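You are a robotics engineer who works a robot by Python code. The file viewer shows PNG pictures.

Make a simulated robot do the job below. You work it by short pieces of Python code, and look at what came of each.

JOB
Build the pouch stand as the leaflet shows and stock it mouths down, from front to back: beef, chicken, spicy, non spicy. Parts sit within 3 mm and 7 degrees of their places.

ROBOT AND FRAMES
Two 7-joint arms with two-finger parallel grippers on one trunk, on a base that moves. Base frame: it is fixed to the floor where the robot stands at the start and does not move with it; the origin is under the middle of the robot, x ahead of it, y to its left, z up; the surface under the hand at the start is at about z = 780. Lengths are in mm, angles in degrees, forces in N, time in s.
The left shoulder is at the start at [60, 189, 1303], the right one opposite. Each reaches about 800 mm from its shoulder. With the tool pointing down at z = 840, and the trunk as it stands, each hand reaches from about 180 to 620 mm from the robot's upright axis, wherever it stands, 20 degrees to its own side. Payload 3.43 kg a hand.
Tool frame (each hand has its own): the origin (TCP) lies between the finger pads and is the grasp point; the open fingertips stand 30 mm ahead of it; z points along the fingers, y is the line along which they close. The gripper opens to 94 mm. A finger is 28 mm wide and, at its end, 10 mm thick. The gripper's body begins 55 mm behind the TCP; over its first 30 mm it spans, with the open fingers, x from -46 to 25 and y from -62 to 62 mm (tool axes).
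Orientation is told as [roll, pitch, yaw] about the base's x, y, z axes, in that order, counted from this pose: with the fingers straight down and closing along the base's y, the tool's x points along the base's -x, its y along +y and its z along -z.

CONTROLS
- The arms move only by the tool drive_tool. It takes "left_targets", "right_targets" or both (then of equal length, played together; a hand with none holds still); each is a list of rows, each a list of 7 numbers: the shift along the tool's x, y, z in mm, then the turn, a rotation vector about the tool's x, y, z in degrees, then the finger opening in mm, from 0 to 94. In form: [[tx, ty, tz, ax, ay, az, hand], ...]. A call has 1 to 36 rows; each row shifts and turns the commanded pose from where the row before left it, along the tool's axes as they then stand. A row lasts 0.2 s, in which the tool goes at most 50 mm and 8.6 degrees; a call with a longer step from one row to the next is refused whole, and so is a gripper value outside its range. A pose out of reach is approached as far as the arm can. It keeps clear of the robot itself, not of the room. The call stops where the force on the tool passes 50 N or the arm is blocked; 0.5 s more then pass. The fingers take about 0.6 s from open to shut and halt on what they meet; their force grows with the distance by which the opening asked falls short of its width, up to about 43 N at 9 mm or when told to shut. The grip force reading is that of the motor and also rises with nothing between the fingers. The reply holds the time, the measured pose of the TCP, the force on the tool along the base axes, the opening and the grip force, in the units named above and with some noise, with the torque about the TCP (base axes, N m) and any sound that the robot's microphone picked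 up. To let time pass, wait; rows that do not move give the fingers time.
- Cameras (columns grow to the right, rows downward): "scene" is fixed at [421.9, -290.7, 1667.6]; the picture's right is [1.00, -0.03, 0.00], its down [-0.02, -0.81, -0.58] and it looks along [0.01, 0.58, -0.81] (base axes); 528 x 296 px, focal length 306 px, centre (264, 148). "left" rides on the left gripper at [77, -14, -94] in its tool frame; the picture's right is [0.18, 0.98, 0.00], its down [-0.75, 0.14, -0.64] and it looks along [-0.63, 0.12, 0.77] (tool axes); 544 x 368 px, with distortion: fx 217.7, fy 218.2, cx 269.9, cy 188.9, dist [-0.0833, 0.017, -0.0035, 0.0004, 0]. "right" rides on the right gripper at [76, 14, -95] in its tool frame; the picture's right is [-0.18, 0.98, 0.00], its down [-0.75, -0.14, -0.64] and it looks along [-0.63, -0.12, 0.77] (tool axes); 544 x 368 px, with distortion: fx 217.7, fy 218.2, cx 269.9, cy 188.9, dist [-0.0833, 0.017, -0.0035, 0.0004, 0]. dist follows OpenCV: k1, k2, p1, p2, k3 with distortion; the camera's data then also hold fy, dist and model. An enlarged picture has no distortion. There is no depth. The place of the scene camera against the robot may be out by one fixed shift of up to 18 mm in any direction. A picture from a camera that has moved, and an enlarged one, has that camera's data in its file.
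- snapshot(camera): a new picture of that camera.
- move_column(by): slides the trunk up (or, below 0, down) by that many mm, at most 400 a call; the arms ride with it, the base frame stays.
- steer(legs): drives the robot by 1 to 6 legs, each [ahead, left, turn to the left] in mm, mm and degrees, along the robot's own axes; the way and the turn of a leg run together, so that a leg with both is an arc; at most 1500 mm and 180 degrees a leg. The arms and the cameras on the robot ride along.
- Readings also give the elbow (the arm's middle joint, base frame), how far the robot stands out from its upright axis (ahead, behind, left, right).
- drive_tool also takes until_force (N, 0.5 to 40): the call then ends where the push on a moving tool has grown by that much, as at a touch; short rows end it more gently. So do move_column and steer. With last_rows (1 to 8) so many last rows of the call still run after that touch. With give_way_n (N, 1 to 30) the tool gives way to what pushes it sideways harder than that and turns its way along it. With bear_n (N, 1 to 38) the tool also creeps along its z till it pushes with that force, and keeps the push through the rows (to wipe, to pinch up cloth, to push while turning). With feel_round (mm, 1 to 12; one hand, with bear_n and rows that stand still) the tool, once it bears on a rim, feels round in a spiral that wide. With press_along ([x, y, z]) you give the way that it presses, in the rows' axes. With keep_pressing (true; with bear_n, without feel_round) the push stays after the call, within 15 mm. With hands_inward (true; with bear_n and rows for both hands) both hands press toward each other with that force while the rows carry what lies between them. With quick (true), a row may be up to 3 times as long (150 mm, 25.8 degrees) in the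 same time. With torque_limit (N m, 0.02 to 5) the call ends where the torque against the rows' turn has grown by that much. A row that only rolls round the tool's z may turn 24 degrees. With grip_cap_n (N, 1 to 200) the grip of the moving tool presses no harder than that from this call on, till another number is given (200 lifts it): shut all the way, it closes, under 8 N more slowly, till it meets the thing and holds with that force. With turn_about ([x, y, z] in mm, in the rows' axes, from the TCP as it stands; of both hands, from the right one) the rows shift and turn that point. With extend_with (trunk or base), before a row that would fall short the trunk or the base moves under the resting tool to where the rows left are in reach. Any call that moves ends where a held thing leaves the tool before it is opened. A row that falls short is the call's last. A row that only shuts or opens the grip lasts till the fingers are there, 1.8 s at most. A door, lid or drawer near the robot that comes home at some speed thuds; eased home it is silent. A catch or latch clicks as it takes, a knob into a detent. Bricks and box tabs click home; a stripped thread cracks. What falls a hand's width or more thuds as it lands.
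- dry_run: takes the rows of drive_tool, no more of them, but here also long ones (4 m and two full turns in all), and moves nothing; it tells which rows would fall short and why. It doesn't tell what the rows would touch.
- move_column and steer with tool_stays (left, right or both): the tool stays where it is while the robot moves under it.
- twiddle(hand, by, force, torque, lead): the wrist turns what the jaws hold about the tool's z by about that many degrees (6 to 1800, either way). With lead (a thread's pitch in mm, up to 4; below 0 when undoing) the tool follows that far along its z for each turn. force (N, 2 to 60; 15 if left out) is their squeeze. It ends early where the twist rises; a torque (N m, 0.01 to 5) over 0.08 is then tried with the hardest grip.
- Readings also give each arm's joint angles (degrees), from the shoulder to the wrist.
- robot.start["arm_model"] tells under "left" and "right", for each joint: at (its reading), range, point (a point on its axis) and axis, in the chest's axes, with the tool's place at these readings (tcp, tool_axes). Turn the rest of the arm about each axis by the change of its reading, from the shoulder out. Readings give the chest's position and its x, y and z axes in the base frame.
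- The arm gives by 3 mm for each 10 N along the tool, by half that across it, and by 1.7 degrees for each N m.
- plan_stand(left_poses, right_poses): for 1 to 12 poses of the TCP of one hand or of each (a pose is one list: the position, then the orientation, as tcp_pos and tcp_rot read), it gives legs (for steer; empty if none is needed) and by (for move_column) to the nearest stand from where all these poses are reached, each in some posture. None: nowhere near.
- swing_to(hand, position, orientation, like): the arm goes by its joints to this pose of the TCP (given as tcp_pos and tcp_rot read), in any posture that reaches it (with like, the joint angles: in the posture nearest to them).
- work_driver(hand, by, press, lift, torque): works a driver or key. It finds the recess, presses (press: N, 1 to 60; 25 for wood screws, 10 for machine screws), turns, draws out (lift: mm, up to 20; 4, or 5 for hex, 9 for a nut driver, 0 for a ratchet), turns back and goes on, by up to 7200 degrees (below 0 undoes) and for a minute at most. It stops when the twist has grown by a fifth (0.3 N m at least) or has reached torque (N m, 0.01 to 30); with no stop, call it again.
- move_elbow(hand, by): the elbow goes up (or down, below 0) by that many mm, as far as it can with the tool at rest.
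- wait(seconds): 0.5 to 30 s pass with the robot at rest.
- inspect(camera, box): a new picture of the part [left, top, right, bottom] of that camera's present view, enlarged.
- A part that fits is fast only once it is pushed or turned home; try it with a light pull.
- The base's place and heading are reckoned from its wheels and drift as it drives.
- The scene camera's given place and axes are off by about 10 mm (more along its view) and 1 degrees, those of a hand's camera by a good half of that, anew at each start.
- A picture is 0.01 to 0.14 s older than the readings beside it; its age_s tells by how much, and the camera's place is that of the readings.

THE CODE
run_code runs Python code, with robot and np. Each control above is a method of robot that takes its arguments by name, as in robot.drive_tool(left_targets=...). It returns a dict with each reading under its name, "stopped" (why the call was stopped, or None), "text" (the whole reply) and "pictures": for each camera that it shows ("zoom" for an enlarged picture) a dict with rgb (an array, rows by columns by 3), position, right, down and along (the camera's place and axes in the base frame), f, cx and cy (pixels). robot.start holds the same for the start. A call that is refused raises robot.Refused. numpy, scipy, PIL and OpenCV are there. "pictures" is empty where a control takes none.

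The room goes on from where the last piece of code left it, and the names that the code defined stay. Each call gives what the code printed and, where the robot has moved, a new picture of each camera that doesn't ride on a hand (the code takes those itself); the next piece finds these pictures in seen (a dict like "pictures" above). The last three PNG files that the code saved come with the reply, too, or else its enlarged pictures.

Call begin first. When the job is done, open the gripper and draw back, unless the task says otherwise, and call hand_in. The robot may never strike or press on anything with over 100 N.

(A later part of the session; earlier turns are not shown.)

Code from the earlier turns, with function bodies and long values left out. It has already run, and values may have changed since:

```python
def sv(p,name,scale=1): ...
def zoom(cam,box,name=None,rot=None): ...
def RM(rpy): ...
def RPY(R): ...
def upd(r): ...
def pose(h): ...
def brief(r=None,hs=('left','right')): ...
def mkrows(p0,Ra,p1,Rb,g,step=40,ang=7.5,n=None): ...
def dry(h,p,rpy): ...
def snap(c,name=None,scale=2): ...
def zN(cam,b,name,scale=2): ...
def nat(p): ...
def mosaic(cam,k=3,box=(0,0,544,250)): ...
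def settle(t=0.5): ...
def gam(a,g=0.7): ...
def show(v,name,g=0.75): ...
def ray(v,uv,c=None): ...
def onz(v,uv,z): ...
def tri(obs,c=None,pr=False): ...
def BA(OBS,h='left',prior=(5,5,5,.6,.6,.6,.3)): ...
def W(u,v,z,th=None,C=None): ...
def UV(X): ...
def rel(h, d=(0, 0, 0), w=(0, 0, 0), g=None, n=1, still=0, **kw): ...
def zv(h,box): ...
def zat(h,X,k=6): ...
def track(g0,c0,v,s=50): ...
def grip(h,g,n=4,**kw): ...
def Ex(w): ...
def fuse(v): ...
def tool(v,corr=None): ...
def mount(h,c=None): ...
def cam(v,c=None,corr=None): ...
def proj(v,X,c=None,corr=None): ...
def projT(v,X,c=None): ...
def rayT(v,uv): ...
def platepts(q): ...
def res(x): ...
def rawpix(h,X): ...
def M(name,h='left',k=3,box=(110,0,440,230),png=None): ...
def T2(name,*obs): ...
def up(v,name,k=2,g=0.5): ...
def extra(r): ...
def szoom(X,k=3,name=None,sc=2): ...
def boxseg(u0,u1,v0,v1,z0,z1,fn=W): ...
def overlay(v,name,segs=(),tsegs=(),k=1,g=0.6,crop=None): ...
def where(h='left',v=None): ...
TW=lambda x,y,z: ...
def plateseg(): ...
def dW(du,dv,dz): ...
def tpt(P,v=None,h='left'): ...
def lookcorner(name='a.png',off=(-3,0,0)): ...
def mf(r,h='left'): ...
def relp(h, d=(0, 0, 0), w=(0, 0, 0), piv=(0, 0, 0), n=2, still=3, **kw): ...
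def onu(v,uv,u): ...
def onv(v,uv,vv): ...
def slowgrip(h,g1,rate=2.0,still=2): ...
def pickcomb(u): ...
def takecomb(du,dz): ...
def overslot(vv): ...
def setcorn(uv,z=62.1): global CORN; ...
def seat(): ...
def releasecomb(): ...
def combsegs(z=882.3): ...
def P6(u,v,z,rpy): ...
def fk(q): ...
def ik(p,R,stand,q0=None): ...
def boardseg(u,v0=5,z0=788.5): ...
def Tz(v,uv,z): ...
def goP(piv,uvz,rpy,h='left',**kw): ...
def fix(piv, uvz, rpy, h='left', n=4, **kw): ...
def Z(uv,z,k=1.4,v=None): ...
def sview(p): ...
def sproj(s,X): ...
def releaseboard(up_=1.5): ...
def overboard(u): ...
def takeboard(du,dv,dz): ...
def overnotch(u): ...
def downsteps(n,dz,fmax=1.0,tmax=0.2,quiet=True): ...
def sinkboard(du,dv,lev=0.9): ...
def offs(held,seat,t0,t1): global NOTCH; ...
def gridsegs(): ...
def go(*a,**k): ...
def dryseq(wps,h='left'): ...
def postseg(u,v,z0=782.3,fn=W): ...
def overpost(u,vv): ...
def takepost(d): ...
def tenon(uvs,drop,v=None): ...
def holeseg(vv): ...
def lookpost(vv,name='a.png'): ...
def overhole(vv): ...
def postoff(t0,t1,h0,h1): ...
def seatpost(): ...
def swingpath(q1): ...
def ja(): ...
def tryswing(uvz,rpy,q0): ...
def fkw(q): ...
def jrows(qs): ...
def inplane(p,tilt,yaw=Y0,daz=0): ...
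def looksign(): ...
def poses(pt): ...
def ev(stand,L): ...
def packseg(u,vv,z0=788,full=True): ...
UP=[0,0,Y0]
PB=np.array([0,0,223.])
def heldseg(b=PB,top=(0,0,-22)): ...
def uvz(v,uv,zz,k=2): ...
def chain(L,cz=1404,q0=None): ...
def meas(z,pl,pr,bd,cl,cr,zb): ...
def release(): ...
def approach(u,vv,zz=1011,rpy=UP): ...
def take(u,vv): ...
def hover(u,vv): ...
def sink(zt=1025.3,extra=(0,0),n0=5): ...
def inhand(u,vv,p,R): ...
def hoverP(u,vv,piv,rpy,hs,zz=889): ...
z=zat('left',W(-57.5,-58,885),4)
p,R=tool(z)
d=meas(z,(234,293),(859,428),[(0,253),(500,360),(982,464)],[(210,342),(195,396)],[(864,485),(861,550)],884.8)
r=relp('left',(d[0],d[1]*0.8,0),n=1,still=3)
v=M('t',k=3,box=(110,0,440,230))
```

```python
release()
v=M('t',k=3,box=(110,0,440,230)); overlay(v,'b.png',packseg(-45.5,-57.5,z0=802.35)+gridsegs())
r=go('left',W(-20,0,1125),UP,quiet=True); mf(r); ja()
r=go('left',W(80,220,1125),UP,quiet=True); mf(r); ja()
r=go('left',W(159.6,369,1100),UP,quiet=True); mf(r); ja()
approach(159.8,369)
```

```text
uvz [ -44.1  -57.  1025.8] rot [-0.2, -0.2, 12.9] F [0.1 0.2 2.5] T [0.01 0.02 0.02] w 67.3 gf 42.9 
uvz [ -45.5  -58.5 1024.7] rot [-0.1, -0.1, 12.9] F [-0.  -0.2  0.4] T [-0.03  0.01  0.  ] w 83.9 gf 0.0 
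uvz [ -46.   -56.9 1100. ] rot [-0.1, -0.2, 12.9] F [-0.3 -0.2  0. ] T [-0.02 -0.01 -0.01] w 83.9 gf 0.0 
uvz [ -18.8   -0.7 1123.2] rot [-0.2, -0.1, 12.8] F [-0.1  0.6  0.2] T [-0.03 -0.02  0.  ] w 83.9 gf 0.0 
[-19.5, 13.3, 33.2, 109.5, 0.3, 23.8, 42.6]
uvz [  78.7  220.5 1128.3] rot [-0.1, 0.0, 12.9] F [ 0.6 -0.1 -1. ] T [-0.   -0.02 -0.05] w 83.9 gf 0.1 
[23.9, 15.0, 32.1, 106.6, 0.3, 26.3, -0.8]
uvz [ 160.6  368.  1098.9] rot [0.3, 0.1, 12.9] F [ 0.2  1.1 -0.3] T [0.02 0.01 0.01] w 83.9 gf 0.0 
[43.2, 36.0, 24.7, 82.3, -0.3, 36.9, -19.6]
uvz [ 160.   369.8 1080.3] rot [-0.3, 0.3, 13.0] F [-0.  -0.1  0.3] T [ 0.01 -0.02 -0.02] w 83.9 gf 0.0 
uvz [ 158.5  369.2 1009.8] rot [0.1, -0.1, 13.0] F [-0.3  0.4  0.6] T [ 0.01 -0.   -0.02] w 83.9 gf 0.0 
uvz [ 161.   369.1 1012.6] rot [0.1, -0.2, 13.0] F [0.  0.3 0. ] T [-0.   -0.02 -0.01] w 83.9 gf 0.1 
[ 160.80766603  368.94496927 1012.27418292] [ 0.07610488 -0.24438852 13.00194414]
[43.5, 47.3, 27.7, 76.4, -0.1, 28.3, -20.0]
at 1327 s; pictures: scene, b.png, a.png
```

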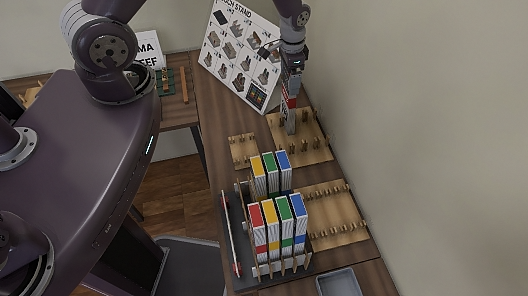

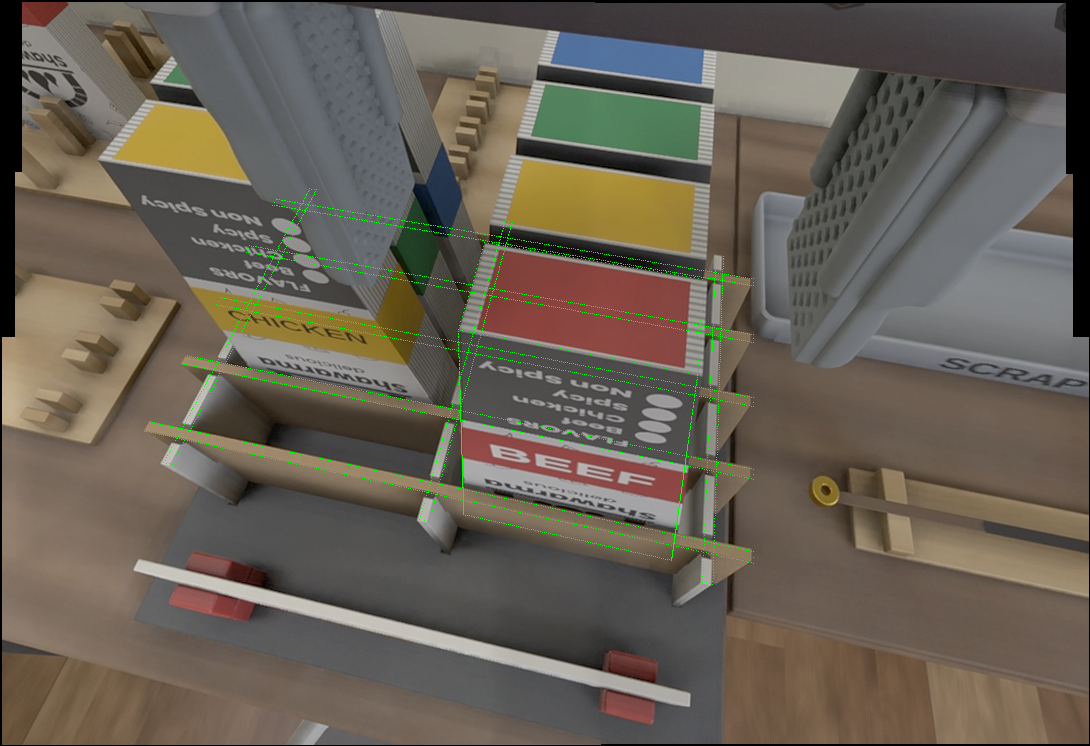

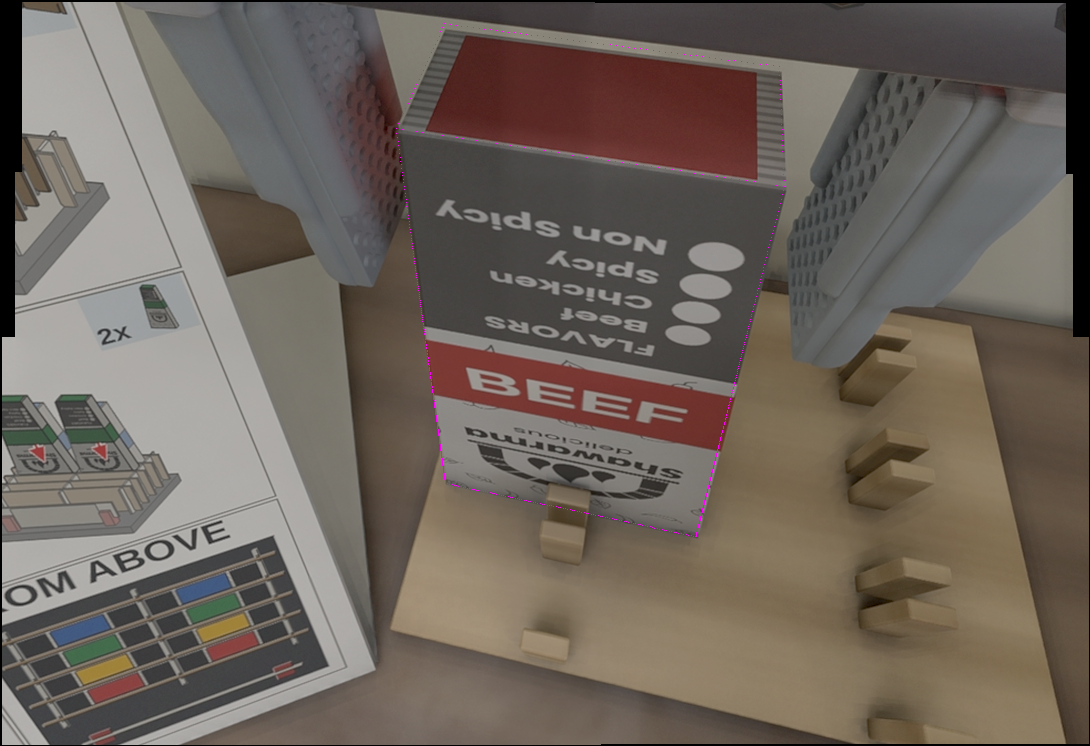

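```python
r=relp('left',(-0.6,0,-1),n=1,still=2)
take(160,369)
r=go('left',W(156,365,1134),UP,step=10,quiet=True); mf(r); assert r['left_gripper_width']>65
r=go('left',W(-56,205,1134),UP,step=16,quiet=True); mf(r); ja(); assert r['left_gripper_width']>66.5
r=go('left',W(-56,60,1134),UP,step=14,quiet=True); mf(r); ja(); assert r['left_gripper_width']>66.5
r=upd(robot.move_column(by=-17,until_force=3)); mf(r); print(r['chest position'])
z=hover(-45.5,59.3)
```

```text
uvz [ 159.8  369.6 1011. ] rot [0.1, -0.1, 13.0] F [-0.2 -0.2  0. ] T [ 0.03  0.01 -0.02] w 67.2 gf 43.3 
uvz [ 160.9  367.6 1018.4] rot [0.1, -0.1, 13.0] F [ 0.1  0.1 -1.8] T [0.01 0.02 0.  ] w 67.2 gf 43.0 
uvz [ 159.   371.5 1071.9] rot [0.1, -0.1, 13.0] F [ 0.4 -0.3 -1.9] T [-0.03 -0.    0.  ] w 67.2 gf 43.4 
uvz [ 156.5  365.3 1133.8] rot [-0.1, 0.1, 12.6] F [-0.6 -0.3 -2.5] T [ 0.01  0.03 -0.03] w 67.2 gf 42.9 
uvz [ -55.5  204.4 1135.7] rot [0.2, -0.1, 13.1] F [ 1.  -0.7 -2.5] T [ 0.03 -0.02 -0.01] w 67.2 gf 42.7 
[19.4, -6.3, 39.7, 132.8, -0.1, 13.8, 4.2]
uvz [ -56.4   59.5 1134.6] rot [-0.3, 0.0, 12.6] F [ 0.9  0.7 -2.1] T [-0.04 -0.01 -0.01] w 67.2 gf 43.0 
[-15.4, 1.6, 36.9, 122.6, 0.7, 18.8, 37.9]
uvz [ -57.1   58.8 1118.5] rot [-0.3, 0.0, 12.6] F [ 1.1  0.6 -2.2] T [ 0.01 -0.   -0.01] w 67.2 gf 42.9 
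[44.0, 21.0, 1306.9]
uvz [ -45.3   60.6 1110.4] rot [0.3, 0.2, 13.0] F [-0.2 -0.8 -2.1] T [-0.03 -0.03  0.03] w 67.2 gf 43.1 
uvz [ -46.3   59.3 1111.9] rot [-0.4, -0.1, 13.1] F [-0.1  0.  -2.1] T [ 0.01  0.03 -0.02] w 67.2 gf 42.6 
[ -46.14866169   58.99855403 1111.93828338] [-0.35765444 -0.04759752 13.08785212] [-45.95939833  57.60708188 888.94270498]
[-13.9, 4.5, 36.2, 121.3, 0.6, 17.7, 36.9]
at 1348 s; pictures: scene, a.png, b.png
```

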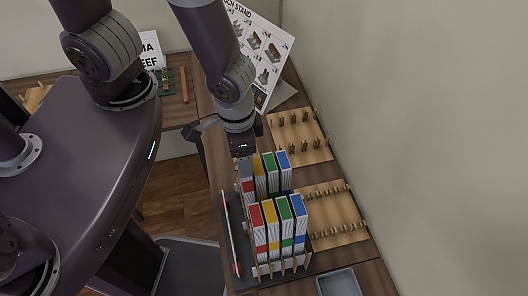

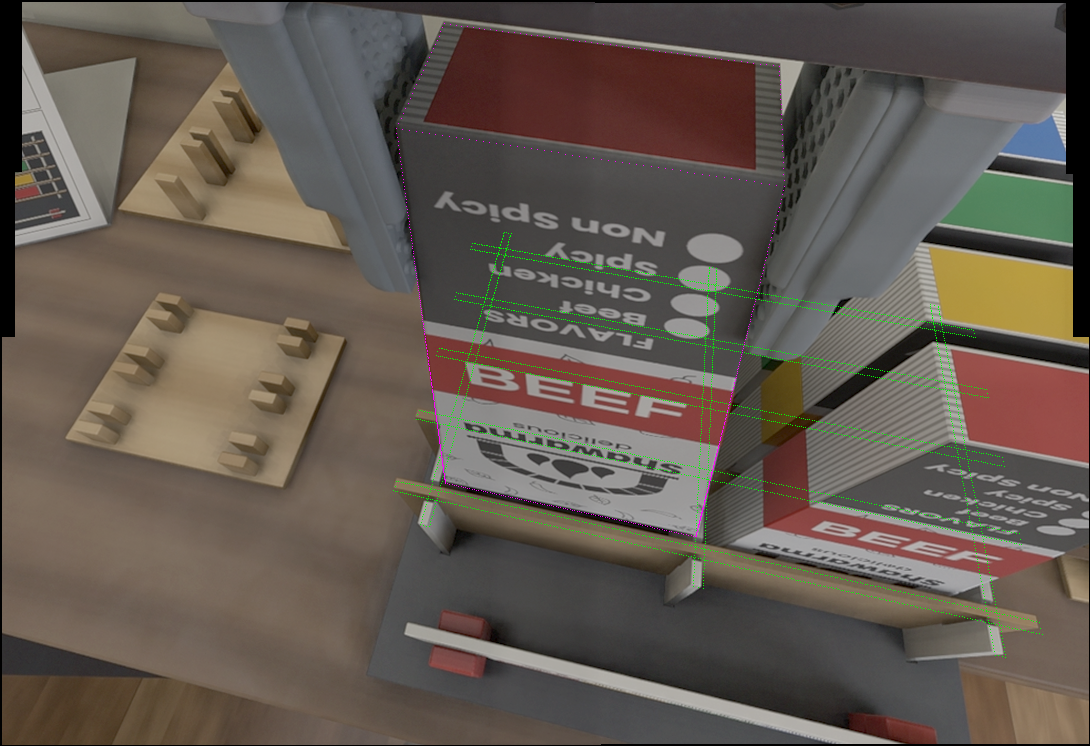

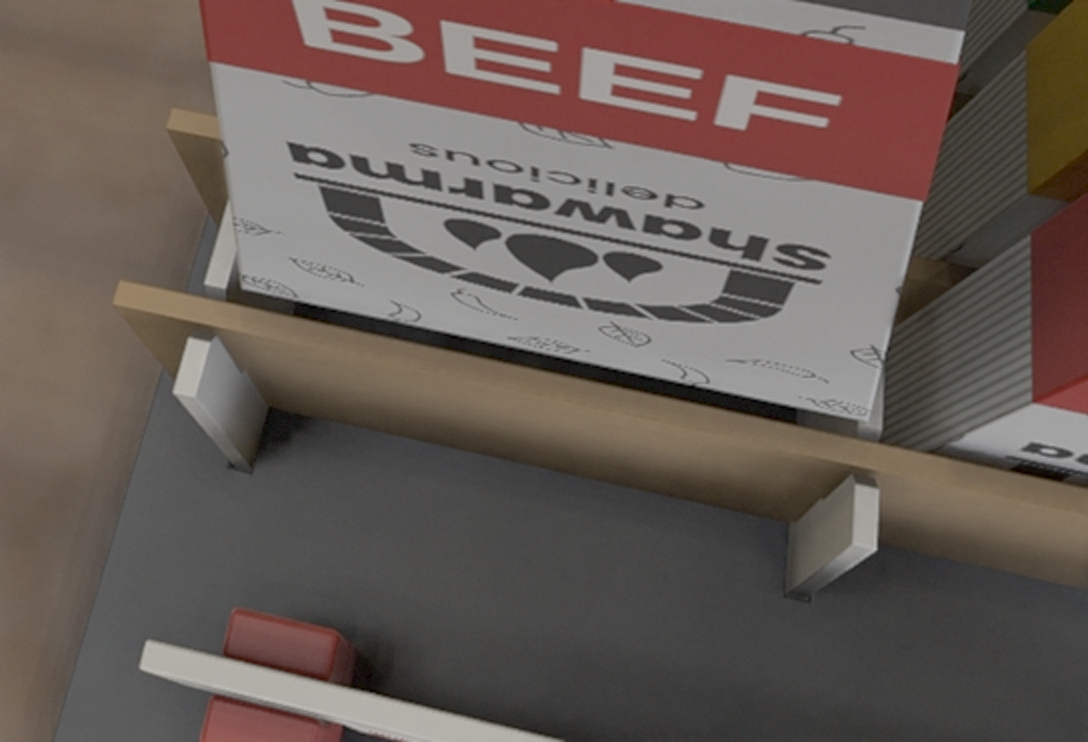

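```python
d=meas(z,(241,287),(868,419),[(119,282),(600,384),(1088,486)],[(211,341),(196,394)],[(856,485),(853,548)],889.2)
r=relp('left',(d[0],d[1],-3),(0.15,0,d[2]*0.5),PB,n=2,still=3); mf(r)
settle(); z=zat('left',W(-57.5,59.3,885),4); overlay(z,'b.png',k=2)
p,R=tool(z); print(UV(p+R@PB))
```

```text
pack [-57.3 112.3 889.2] [-56.6   2.5 889.2] w 109.8 cell [116.2 116.3] [2.9 2.9] board [-59.3 -58.8 -58.1]
du -0.29 dv 2.18 dyaw 0.04
uvz [ -45.8   61.2 1107.8] rot [-0.4, -0.1, 13.1] F [ 0.  -0.2 -2.5] T [ 0.05 -0.03 -0.01] w 67.2 gf 43.1 
[-45.40593954  59.53393213 885.24253785]
at 1349 s; pictures: scene, b.png
```

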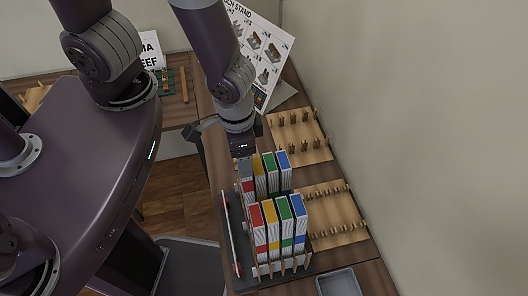

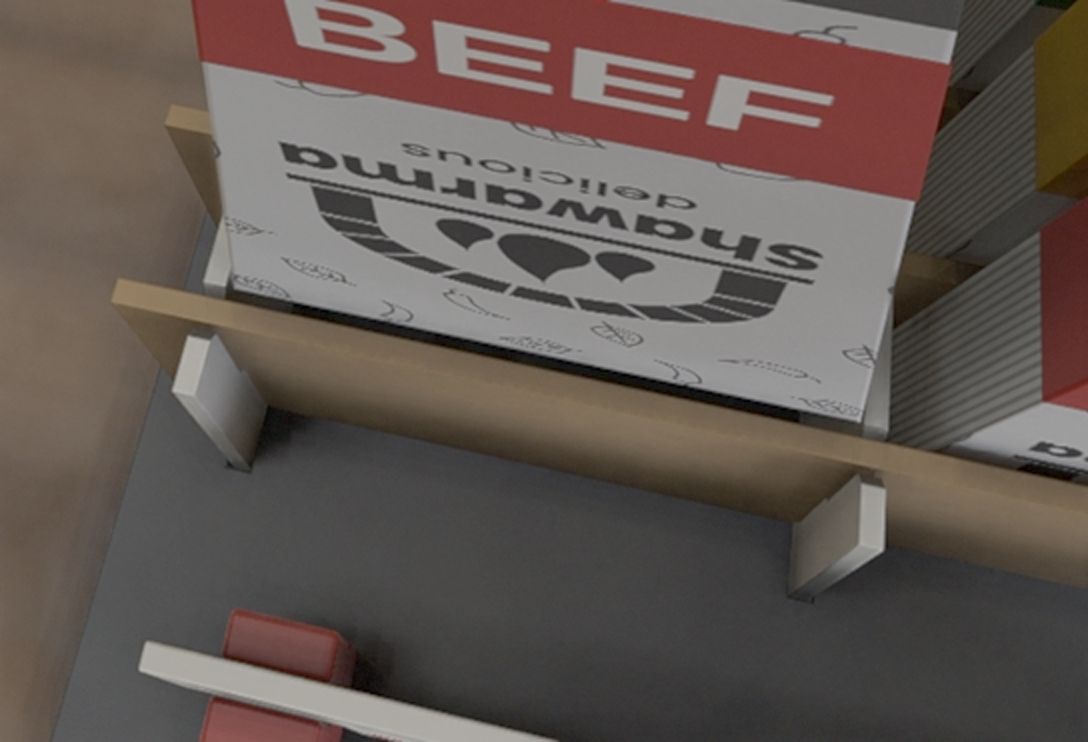

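```python
d=meas(z,(233,287),(860,419),[(117,280),(600,382),(1088,485)],[(210,339),(195,393)],[(863,485),(860,549)],885.4)
r=relp('left',(d[0]*0.7,d[1]*0.7,0),n=1,still=3); mf(r)
print(sink(1025.0,n0=4)); ja()
v=M('t',k=3,box=(110,0,440,230)); overlay(v,'a.png',(),heldseg())
```

```text
pack [-56.7 114.3 885.4] [-56.    4.5 885.4] w 109.8 cell [116.4 116.3] [3. 3.] board [-58.9 -58.3 -57.8]
du -0.49 dv 0.27 dyaw 0.01
uvz [ -47.1   61.6 1107.2] rot [-0.4, -0.1, 13.1] F [-0.3 -0.3 -2. ] T [0.   0.02 0.01] w 67.2 gf 43.0 
uvz [ -47.3   60.5 1099.9] rot [-0.4, -0.1, 13.1] F [-0.3  0.2 -1.7] T [0.   0.   0.01] w 67.2 gf 43.7 
uvz [ -47.9   61.5 1066.2] rot [-0.4, -0.1, 13.1] F [-0.  -0.4 -2.5] T [0.   0.01 0.03] w 67.2 gf 43.0 
uvz [ -47.8   61.4 1030.4] rot [-0.4, -0.2, 13.1] F [-0.3  0.  -2.4] T [ 0.02  0.01 -0.03] w 67.2 gf 42.6 
uvz [ -46.5   61.4 1028.2] rot [-0.4, -0.1, 13.1] F [-0.   0.1 -2.5] T [-0.01 -0.01  0.01] w 67.2 gf 43.2 
uvz [ -47.8   60.7 1027.2] rot [-0.4, -0.1, 13.1] F [-0.2  0.4 -2.2] T [ 0.05 -0.01 -0.02] w 67.2 gf 42.8 
uvz [ -46.8   60.7 1025.1] rot [-0.1, 0.0, 13.0] F [ 0.2  0.1 -1.5] T [ 0.1  -0.04  0.  ] w 67.2 gf 43.1 
uvz [ -45.6   61.2 1025.1] rot [0.0, 0.0, 13.1] F [-0.3 -0.2  1.2] T [0.12 0.07 0.03] w 67.2 gf 43.5 
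uvz [ -45.5   61.4 1025.1] rot [0.1, -0.1, 13.0] F [-0.  -0.   2.4] T [0.07 0.05 0.01] w 67.2 gf 43.3 
True
[-13.7, 18.8, 44.3, 113.6, -1.2, 3.2, 38.4]
at 1362 s; pictures: scene, a.png
```

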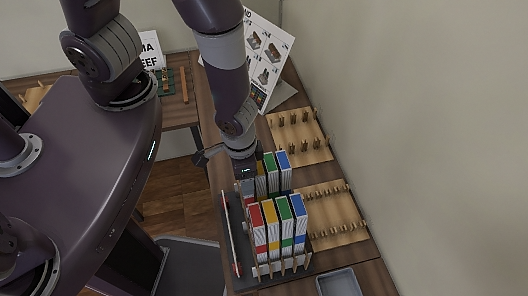

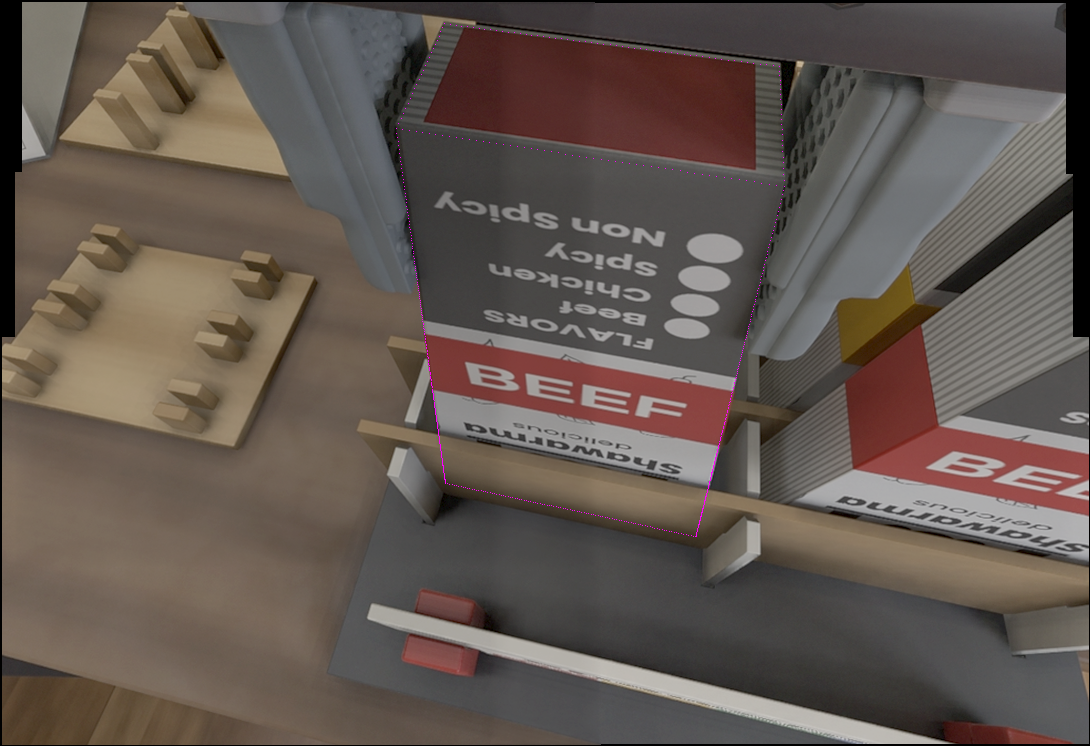

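```python
release()
r=go('left',W(-40,50,1130),UP,g=94,quiet=True); mf(r)
r=upd(robot.move_column(by=90)); mf(r)
r=go('left',W(0,0,1200),UP,quiet=True); mf(r); ja()
v=M('t',k=3,box=(110,0,440,230))
segs=[]
for u in (46.6,15.5,-15.5,-46.6):
    for vv in (58.5,-58.5): segs+=packseg(u+0.8,vv+0.8,z0=802.35,full=False)
overlay(v,'a.png',segs)
szoom(W(0,0,900),3,'s.png')
```

```text
uvz [ -46.    61.3 1025.1] rot [0.0, -0.1, 13.0] F [0.1 0.4 0.2] T [ 0.19 -0.07  0.01] w 67.2 gf 42.4 
uvz [ -47.    60.2 1025.2] rot [0.0, 0.0, 13.0] F [ 0.1 -0.1  0.2] T [-0.01  0.01  0.03] w 84.3 gf 0.0 
uvz [ -47.7   61.7 1099.8] rot [0.1, -0.1, 13.0] F [0.1 0.2 0. ] T [-0.01  0.04  0.01] w 84.3 gf 0.0 
uvz [ -39.2   50.1 1130.9] rot [0.1, 0.0, 13.0] F [-0.6 -0.1 -0.4] T [ 0.01 -0.01  0.  ] w 93.8 gf 0.1 
uvz [ -40.4   48.  1219.5] rot [0.2, 0.0, 13.0] F [-0.1 -0.8  0.3] T [-0.04  0.01 -0.05] w 93.8 gf 0.0 
uvz [   2.8    0.2 1200.4] rot [-0.2, 0.2, 13.0] F [-0.5 -0.3  0.7] T [ 0.04 -0.03 -0.01] w 93.8 gf 0.1 
[-16.8, 15.8, 30.2, 107.5, 0.7, 26.3, 39.6]
at 1372 s; pictures: scene, a.png, s.png
```

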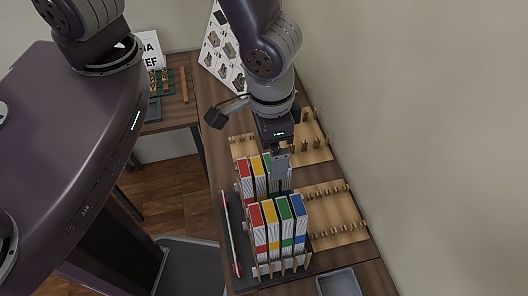

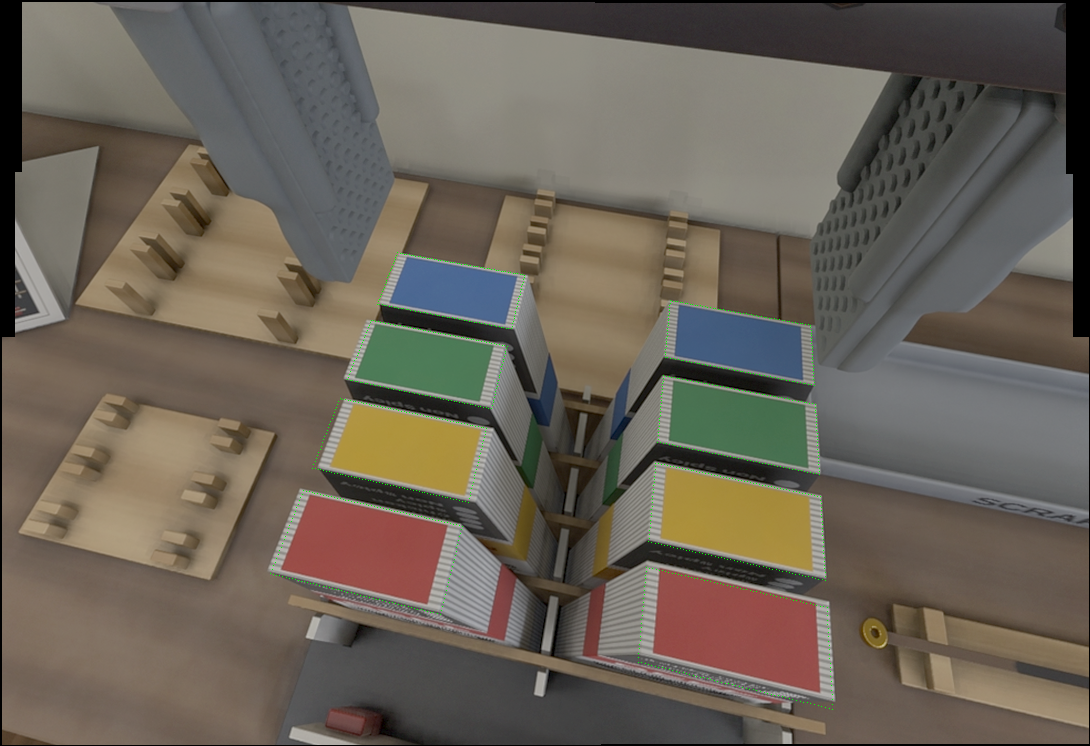

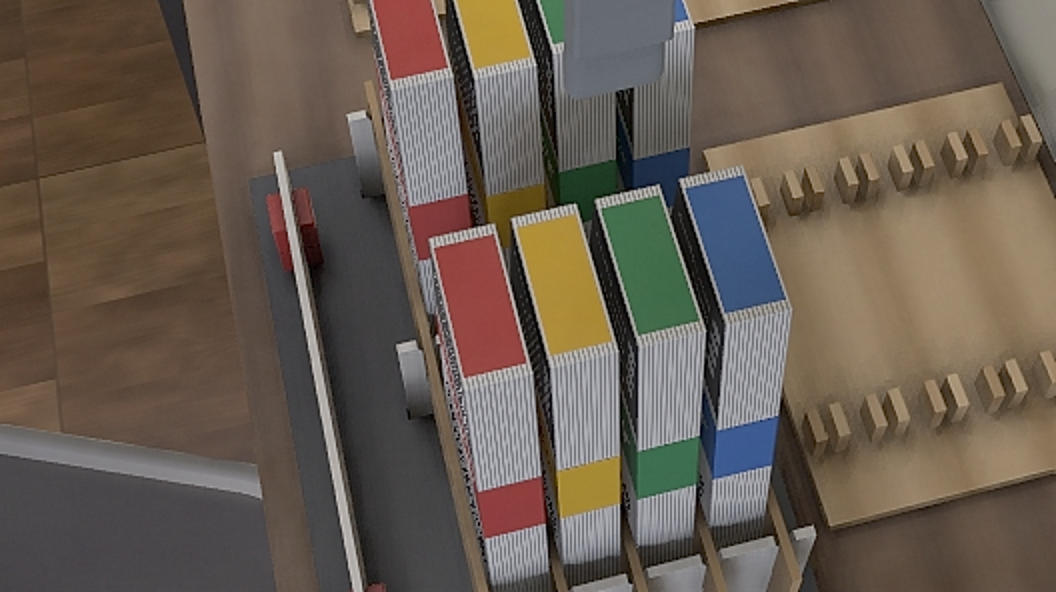

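```python
r=go('left',W(-70,0,1130),UP,quiet=True); mf(r); ja()
v=M('t',k=3,box=(110,0,440,230)); show(v,'a.png')
p,R=tool(v); print(UV(p))
```

```text
uvz [ -70.6    1.3 1130. ] rot [0.0, -0.1, 12.6] F [-0.7 -0.   0.1] T [ 0.02 -0.02 -0.01] w 93.8 gf 0.1 
[-26.7, 19.3, 39.7, 112.3, -0.7, 8.7, 50.4]
[ -71.12694644    0.62261662 1130.72272821]
at 1374 s; pictures: scene, a.png
```

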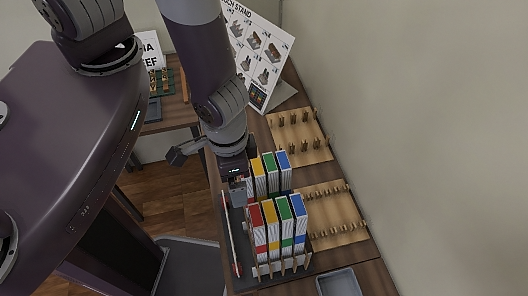

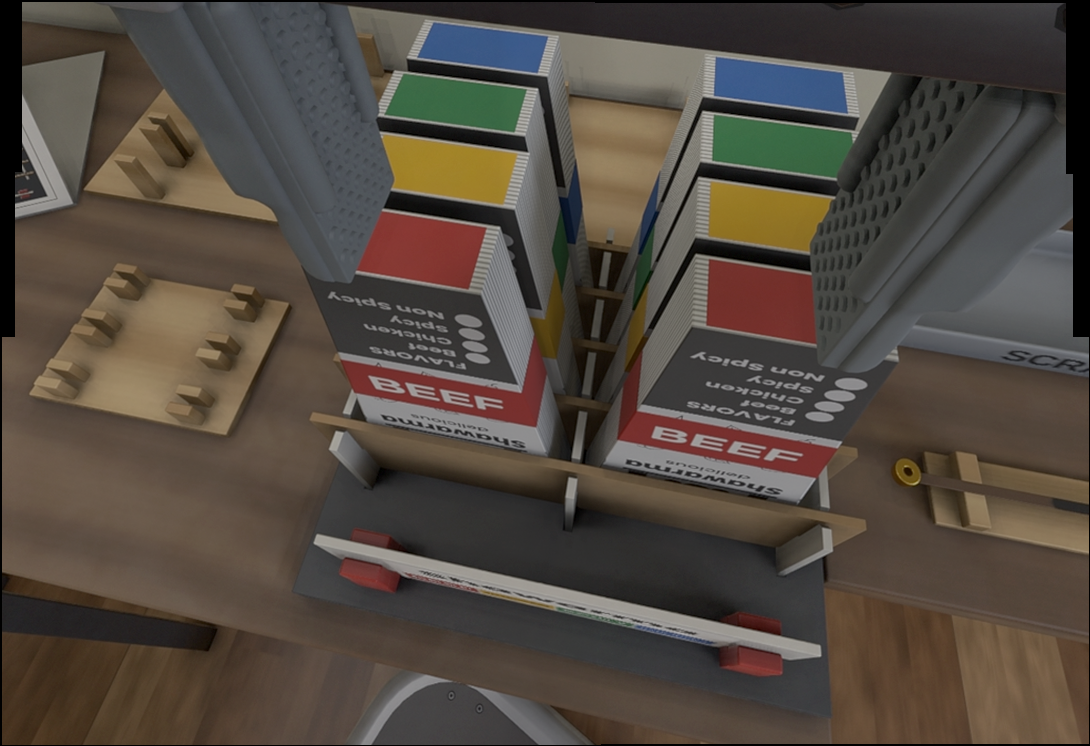

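```python
for nm,uv,zz in [('signL',(316,538),870),('signR',(819,650),870),('boardL',(312,416),882),('boardR',(864,523),882),('combM',(572,480),882.3),('plateFL',(295,592),802.35),('plateFR',(831,715),802.35)]:
    print(nm,uvz(v,uv,zz,1))
r=go('left',W(-60,20,1220),UP,quiet=True); mf(r)
r=go('left',W(-20,330,1260),UP,quiet=True); mf(r); ja()
r=upd(robot.wait(seconds=3)); print(r['text'])
szoom(W(0,0,920),2.5,'s.png')
```

```text
signL [-108.9  115.3  870. ]
signR [-109.1 -113.3  870. ]
boardL [-60.6 135.2 882. ]
boardR [ -59.4 -133.2  882. ]
combM [-65.9   1.4 882.3]
plateFL [-128.1  139.1  802.4]
plateFR [-127.5 -137.6  802.3]
uvz [ -60.4   20.3 1220.6] rot [-0.1, -0.1, 12.7] F [ 0.4 -0.2 -0.5] T [-0.01  0.01  0.01] w 93.8 gf 0.0 
uvz [ -21.6  329.7 1258.9] rot [-0.3, -0.1, 13.1] F [0.3 0.5 0.5] T [ 0.01  0.01 -0.02] w 93.8 gf 0.1 
[49.5, -1.6, 27.7, 125.0, 0.8, 28.9, -26.6]
t: 1380.0
left_tcp_pos: [336.6, 357.6, 1259.4]
left_tcp_rot: [-0.2, -0.1, 13.1]
left_ft_force: [-0.6, 0.3, 0.2]
left_mean force: [-0.13, -0.04, 0.1]
left_torque: [0.0, -0.01, 0.01]
left_gripper_width: 93.8
left_gripper_force: 0.0
left_joint angles: [49.4, -1.8, 27.7, 125.2, 0.5, 28.9, -26.3]
left_elbow: [212.2, 257.3, 1684.8]
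right_tcp_pos: [200.4, -389.4, 1214.9]
right_tcp_rot: [0.0, 0.2, -10.2]
right_ft_force: [0.8, 1.0, -0.2]
right_mean force: [-0.04, 0.05, -0.01]
right_torque: [-0.01, 0.03, -0.03]
right_gripper_width: 94.1
right_gripper_force: 0.1
right_joint angles: [47.9, 24.0, -0.8, 144.0, -0.7, 12.9, -47.5]
right_elbow: [151.2, -307.8, 1674.2]
trunk travel left (down, up): [-968.0, 22.0]
robot x, y, heading: [44.7, 22.5, -10.1]
stands out: [282.0, 264.0, 446.0, 438.0]
chest position: [43.0, 22.0, 1398.1]
chest axes: [[0.9836, -0.1804, -0.0005], [0.1804, 0.9836, 0.0001], [0.0004, -0.0002, 1.0]]
stops so far: 1, the hardest at 74 N
at 1380 s; pictures: scene, s.png
```

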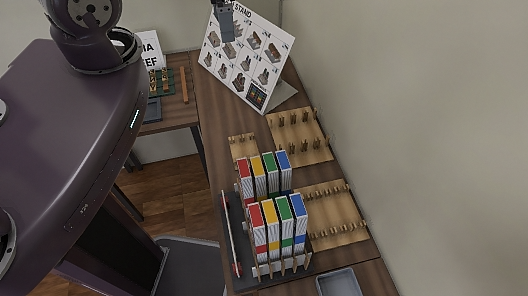

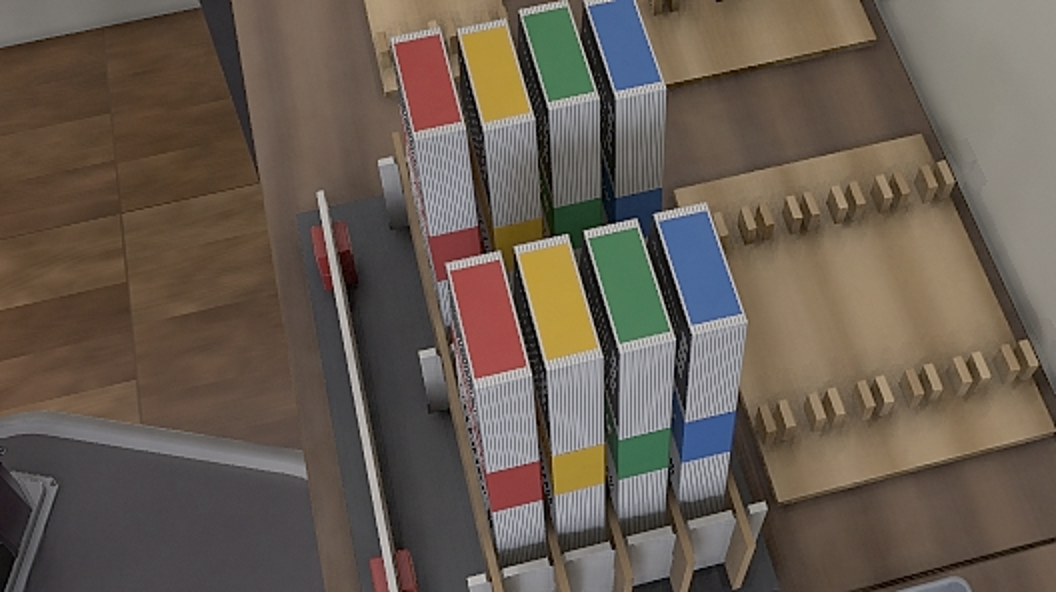

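Request:
hand_in()

```text
Handed in.
```

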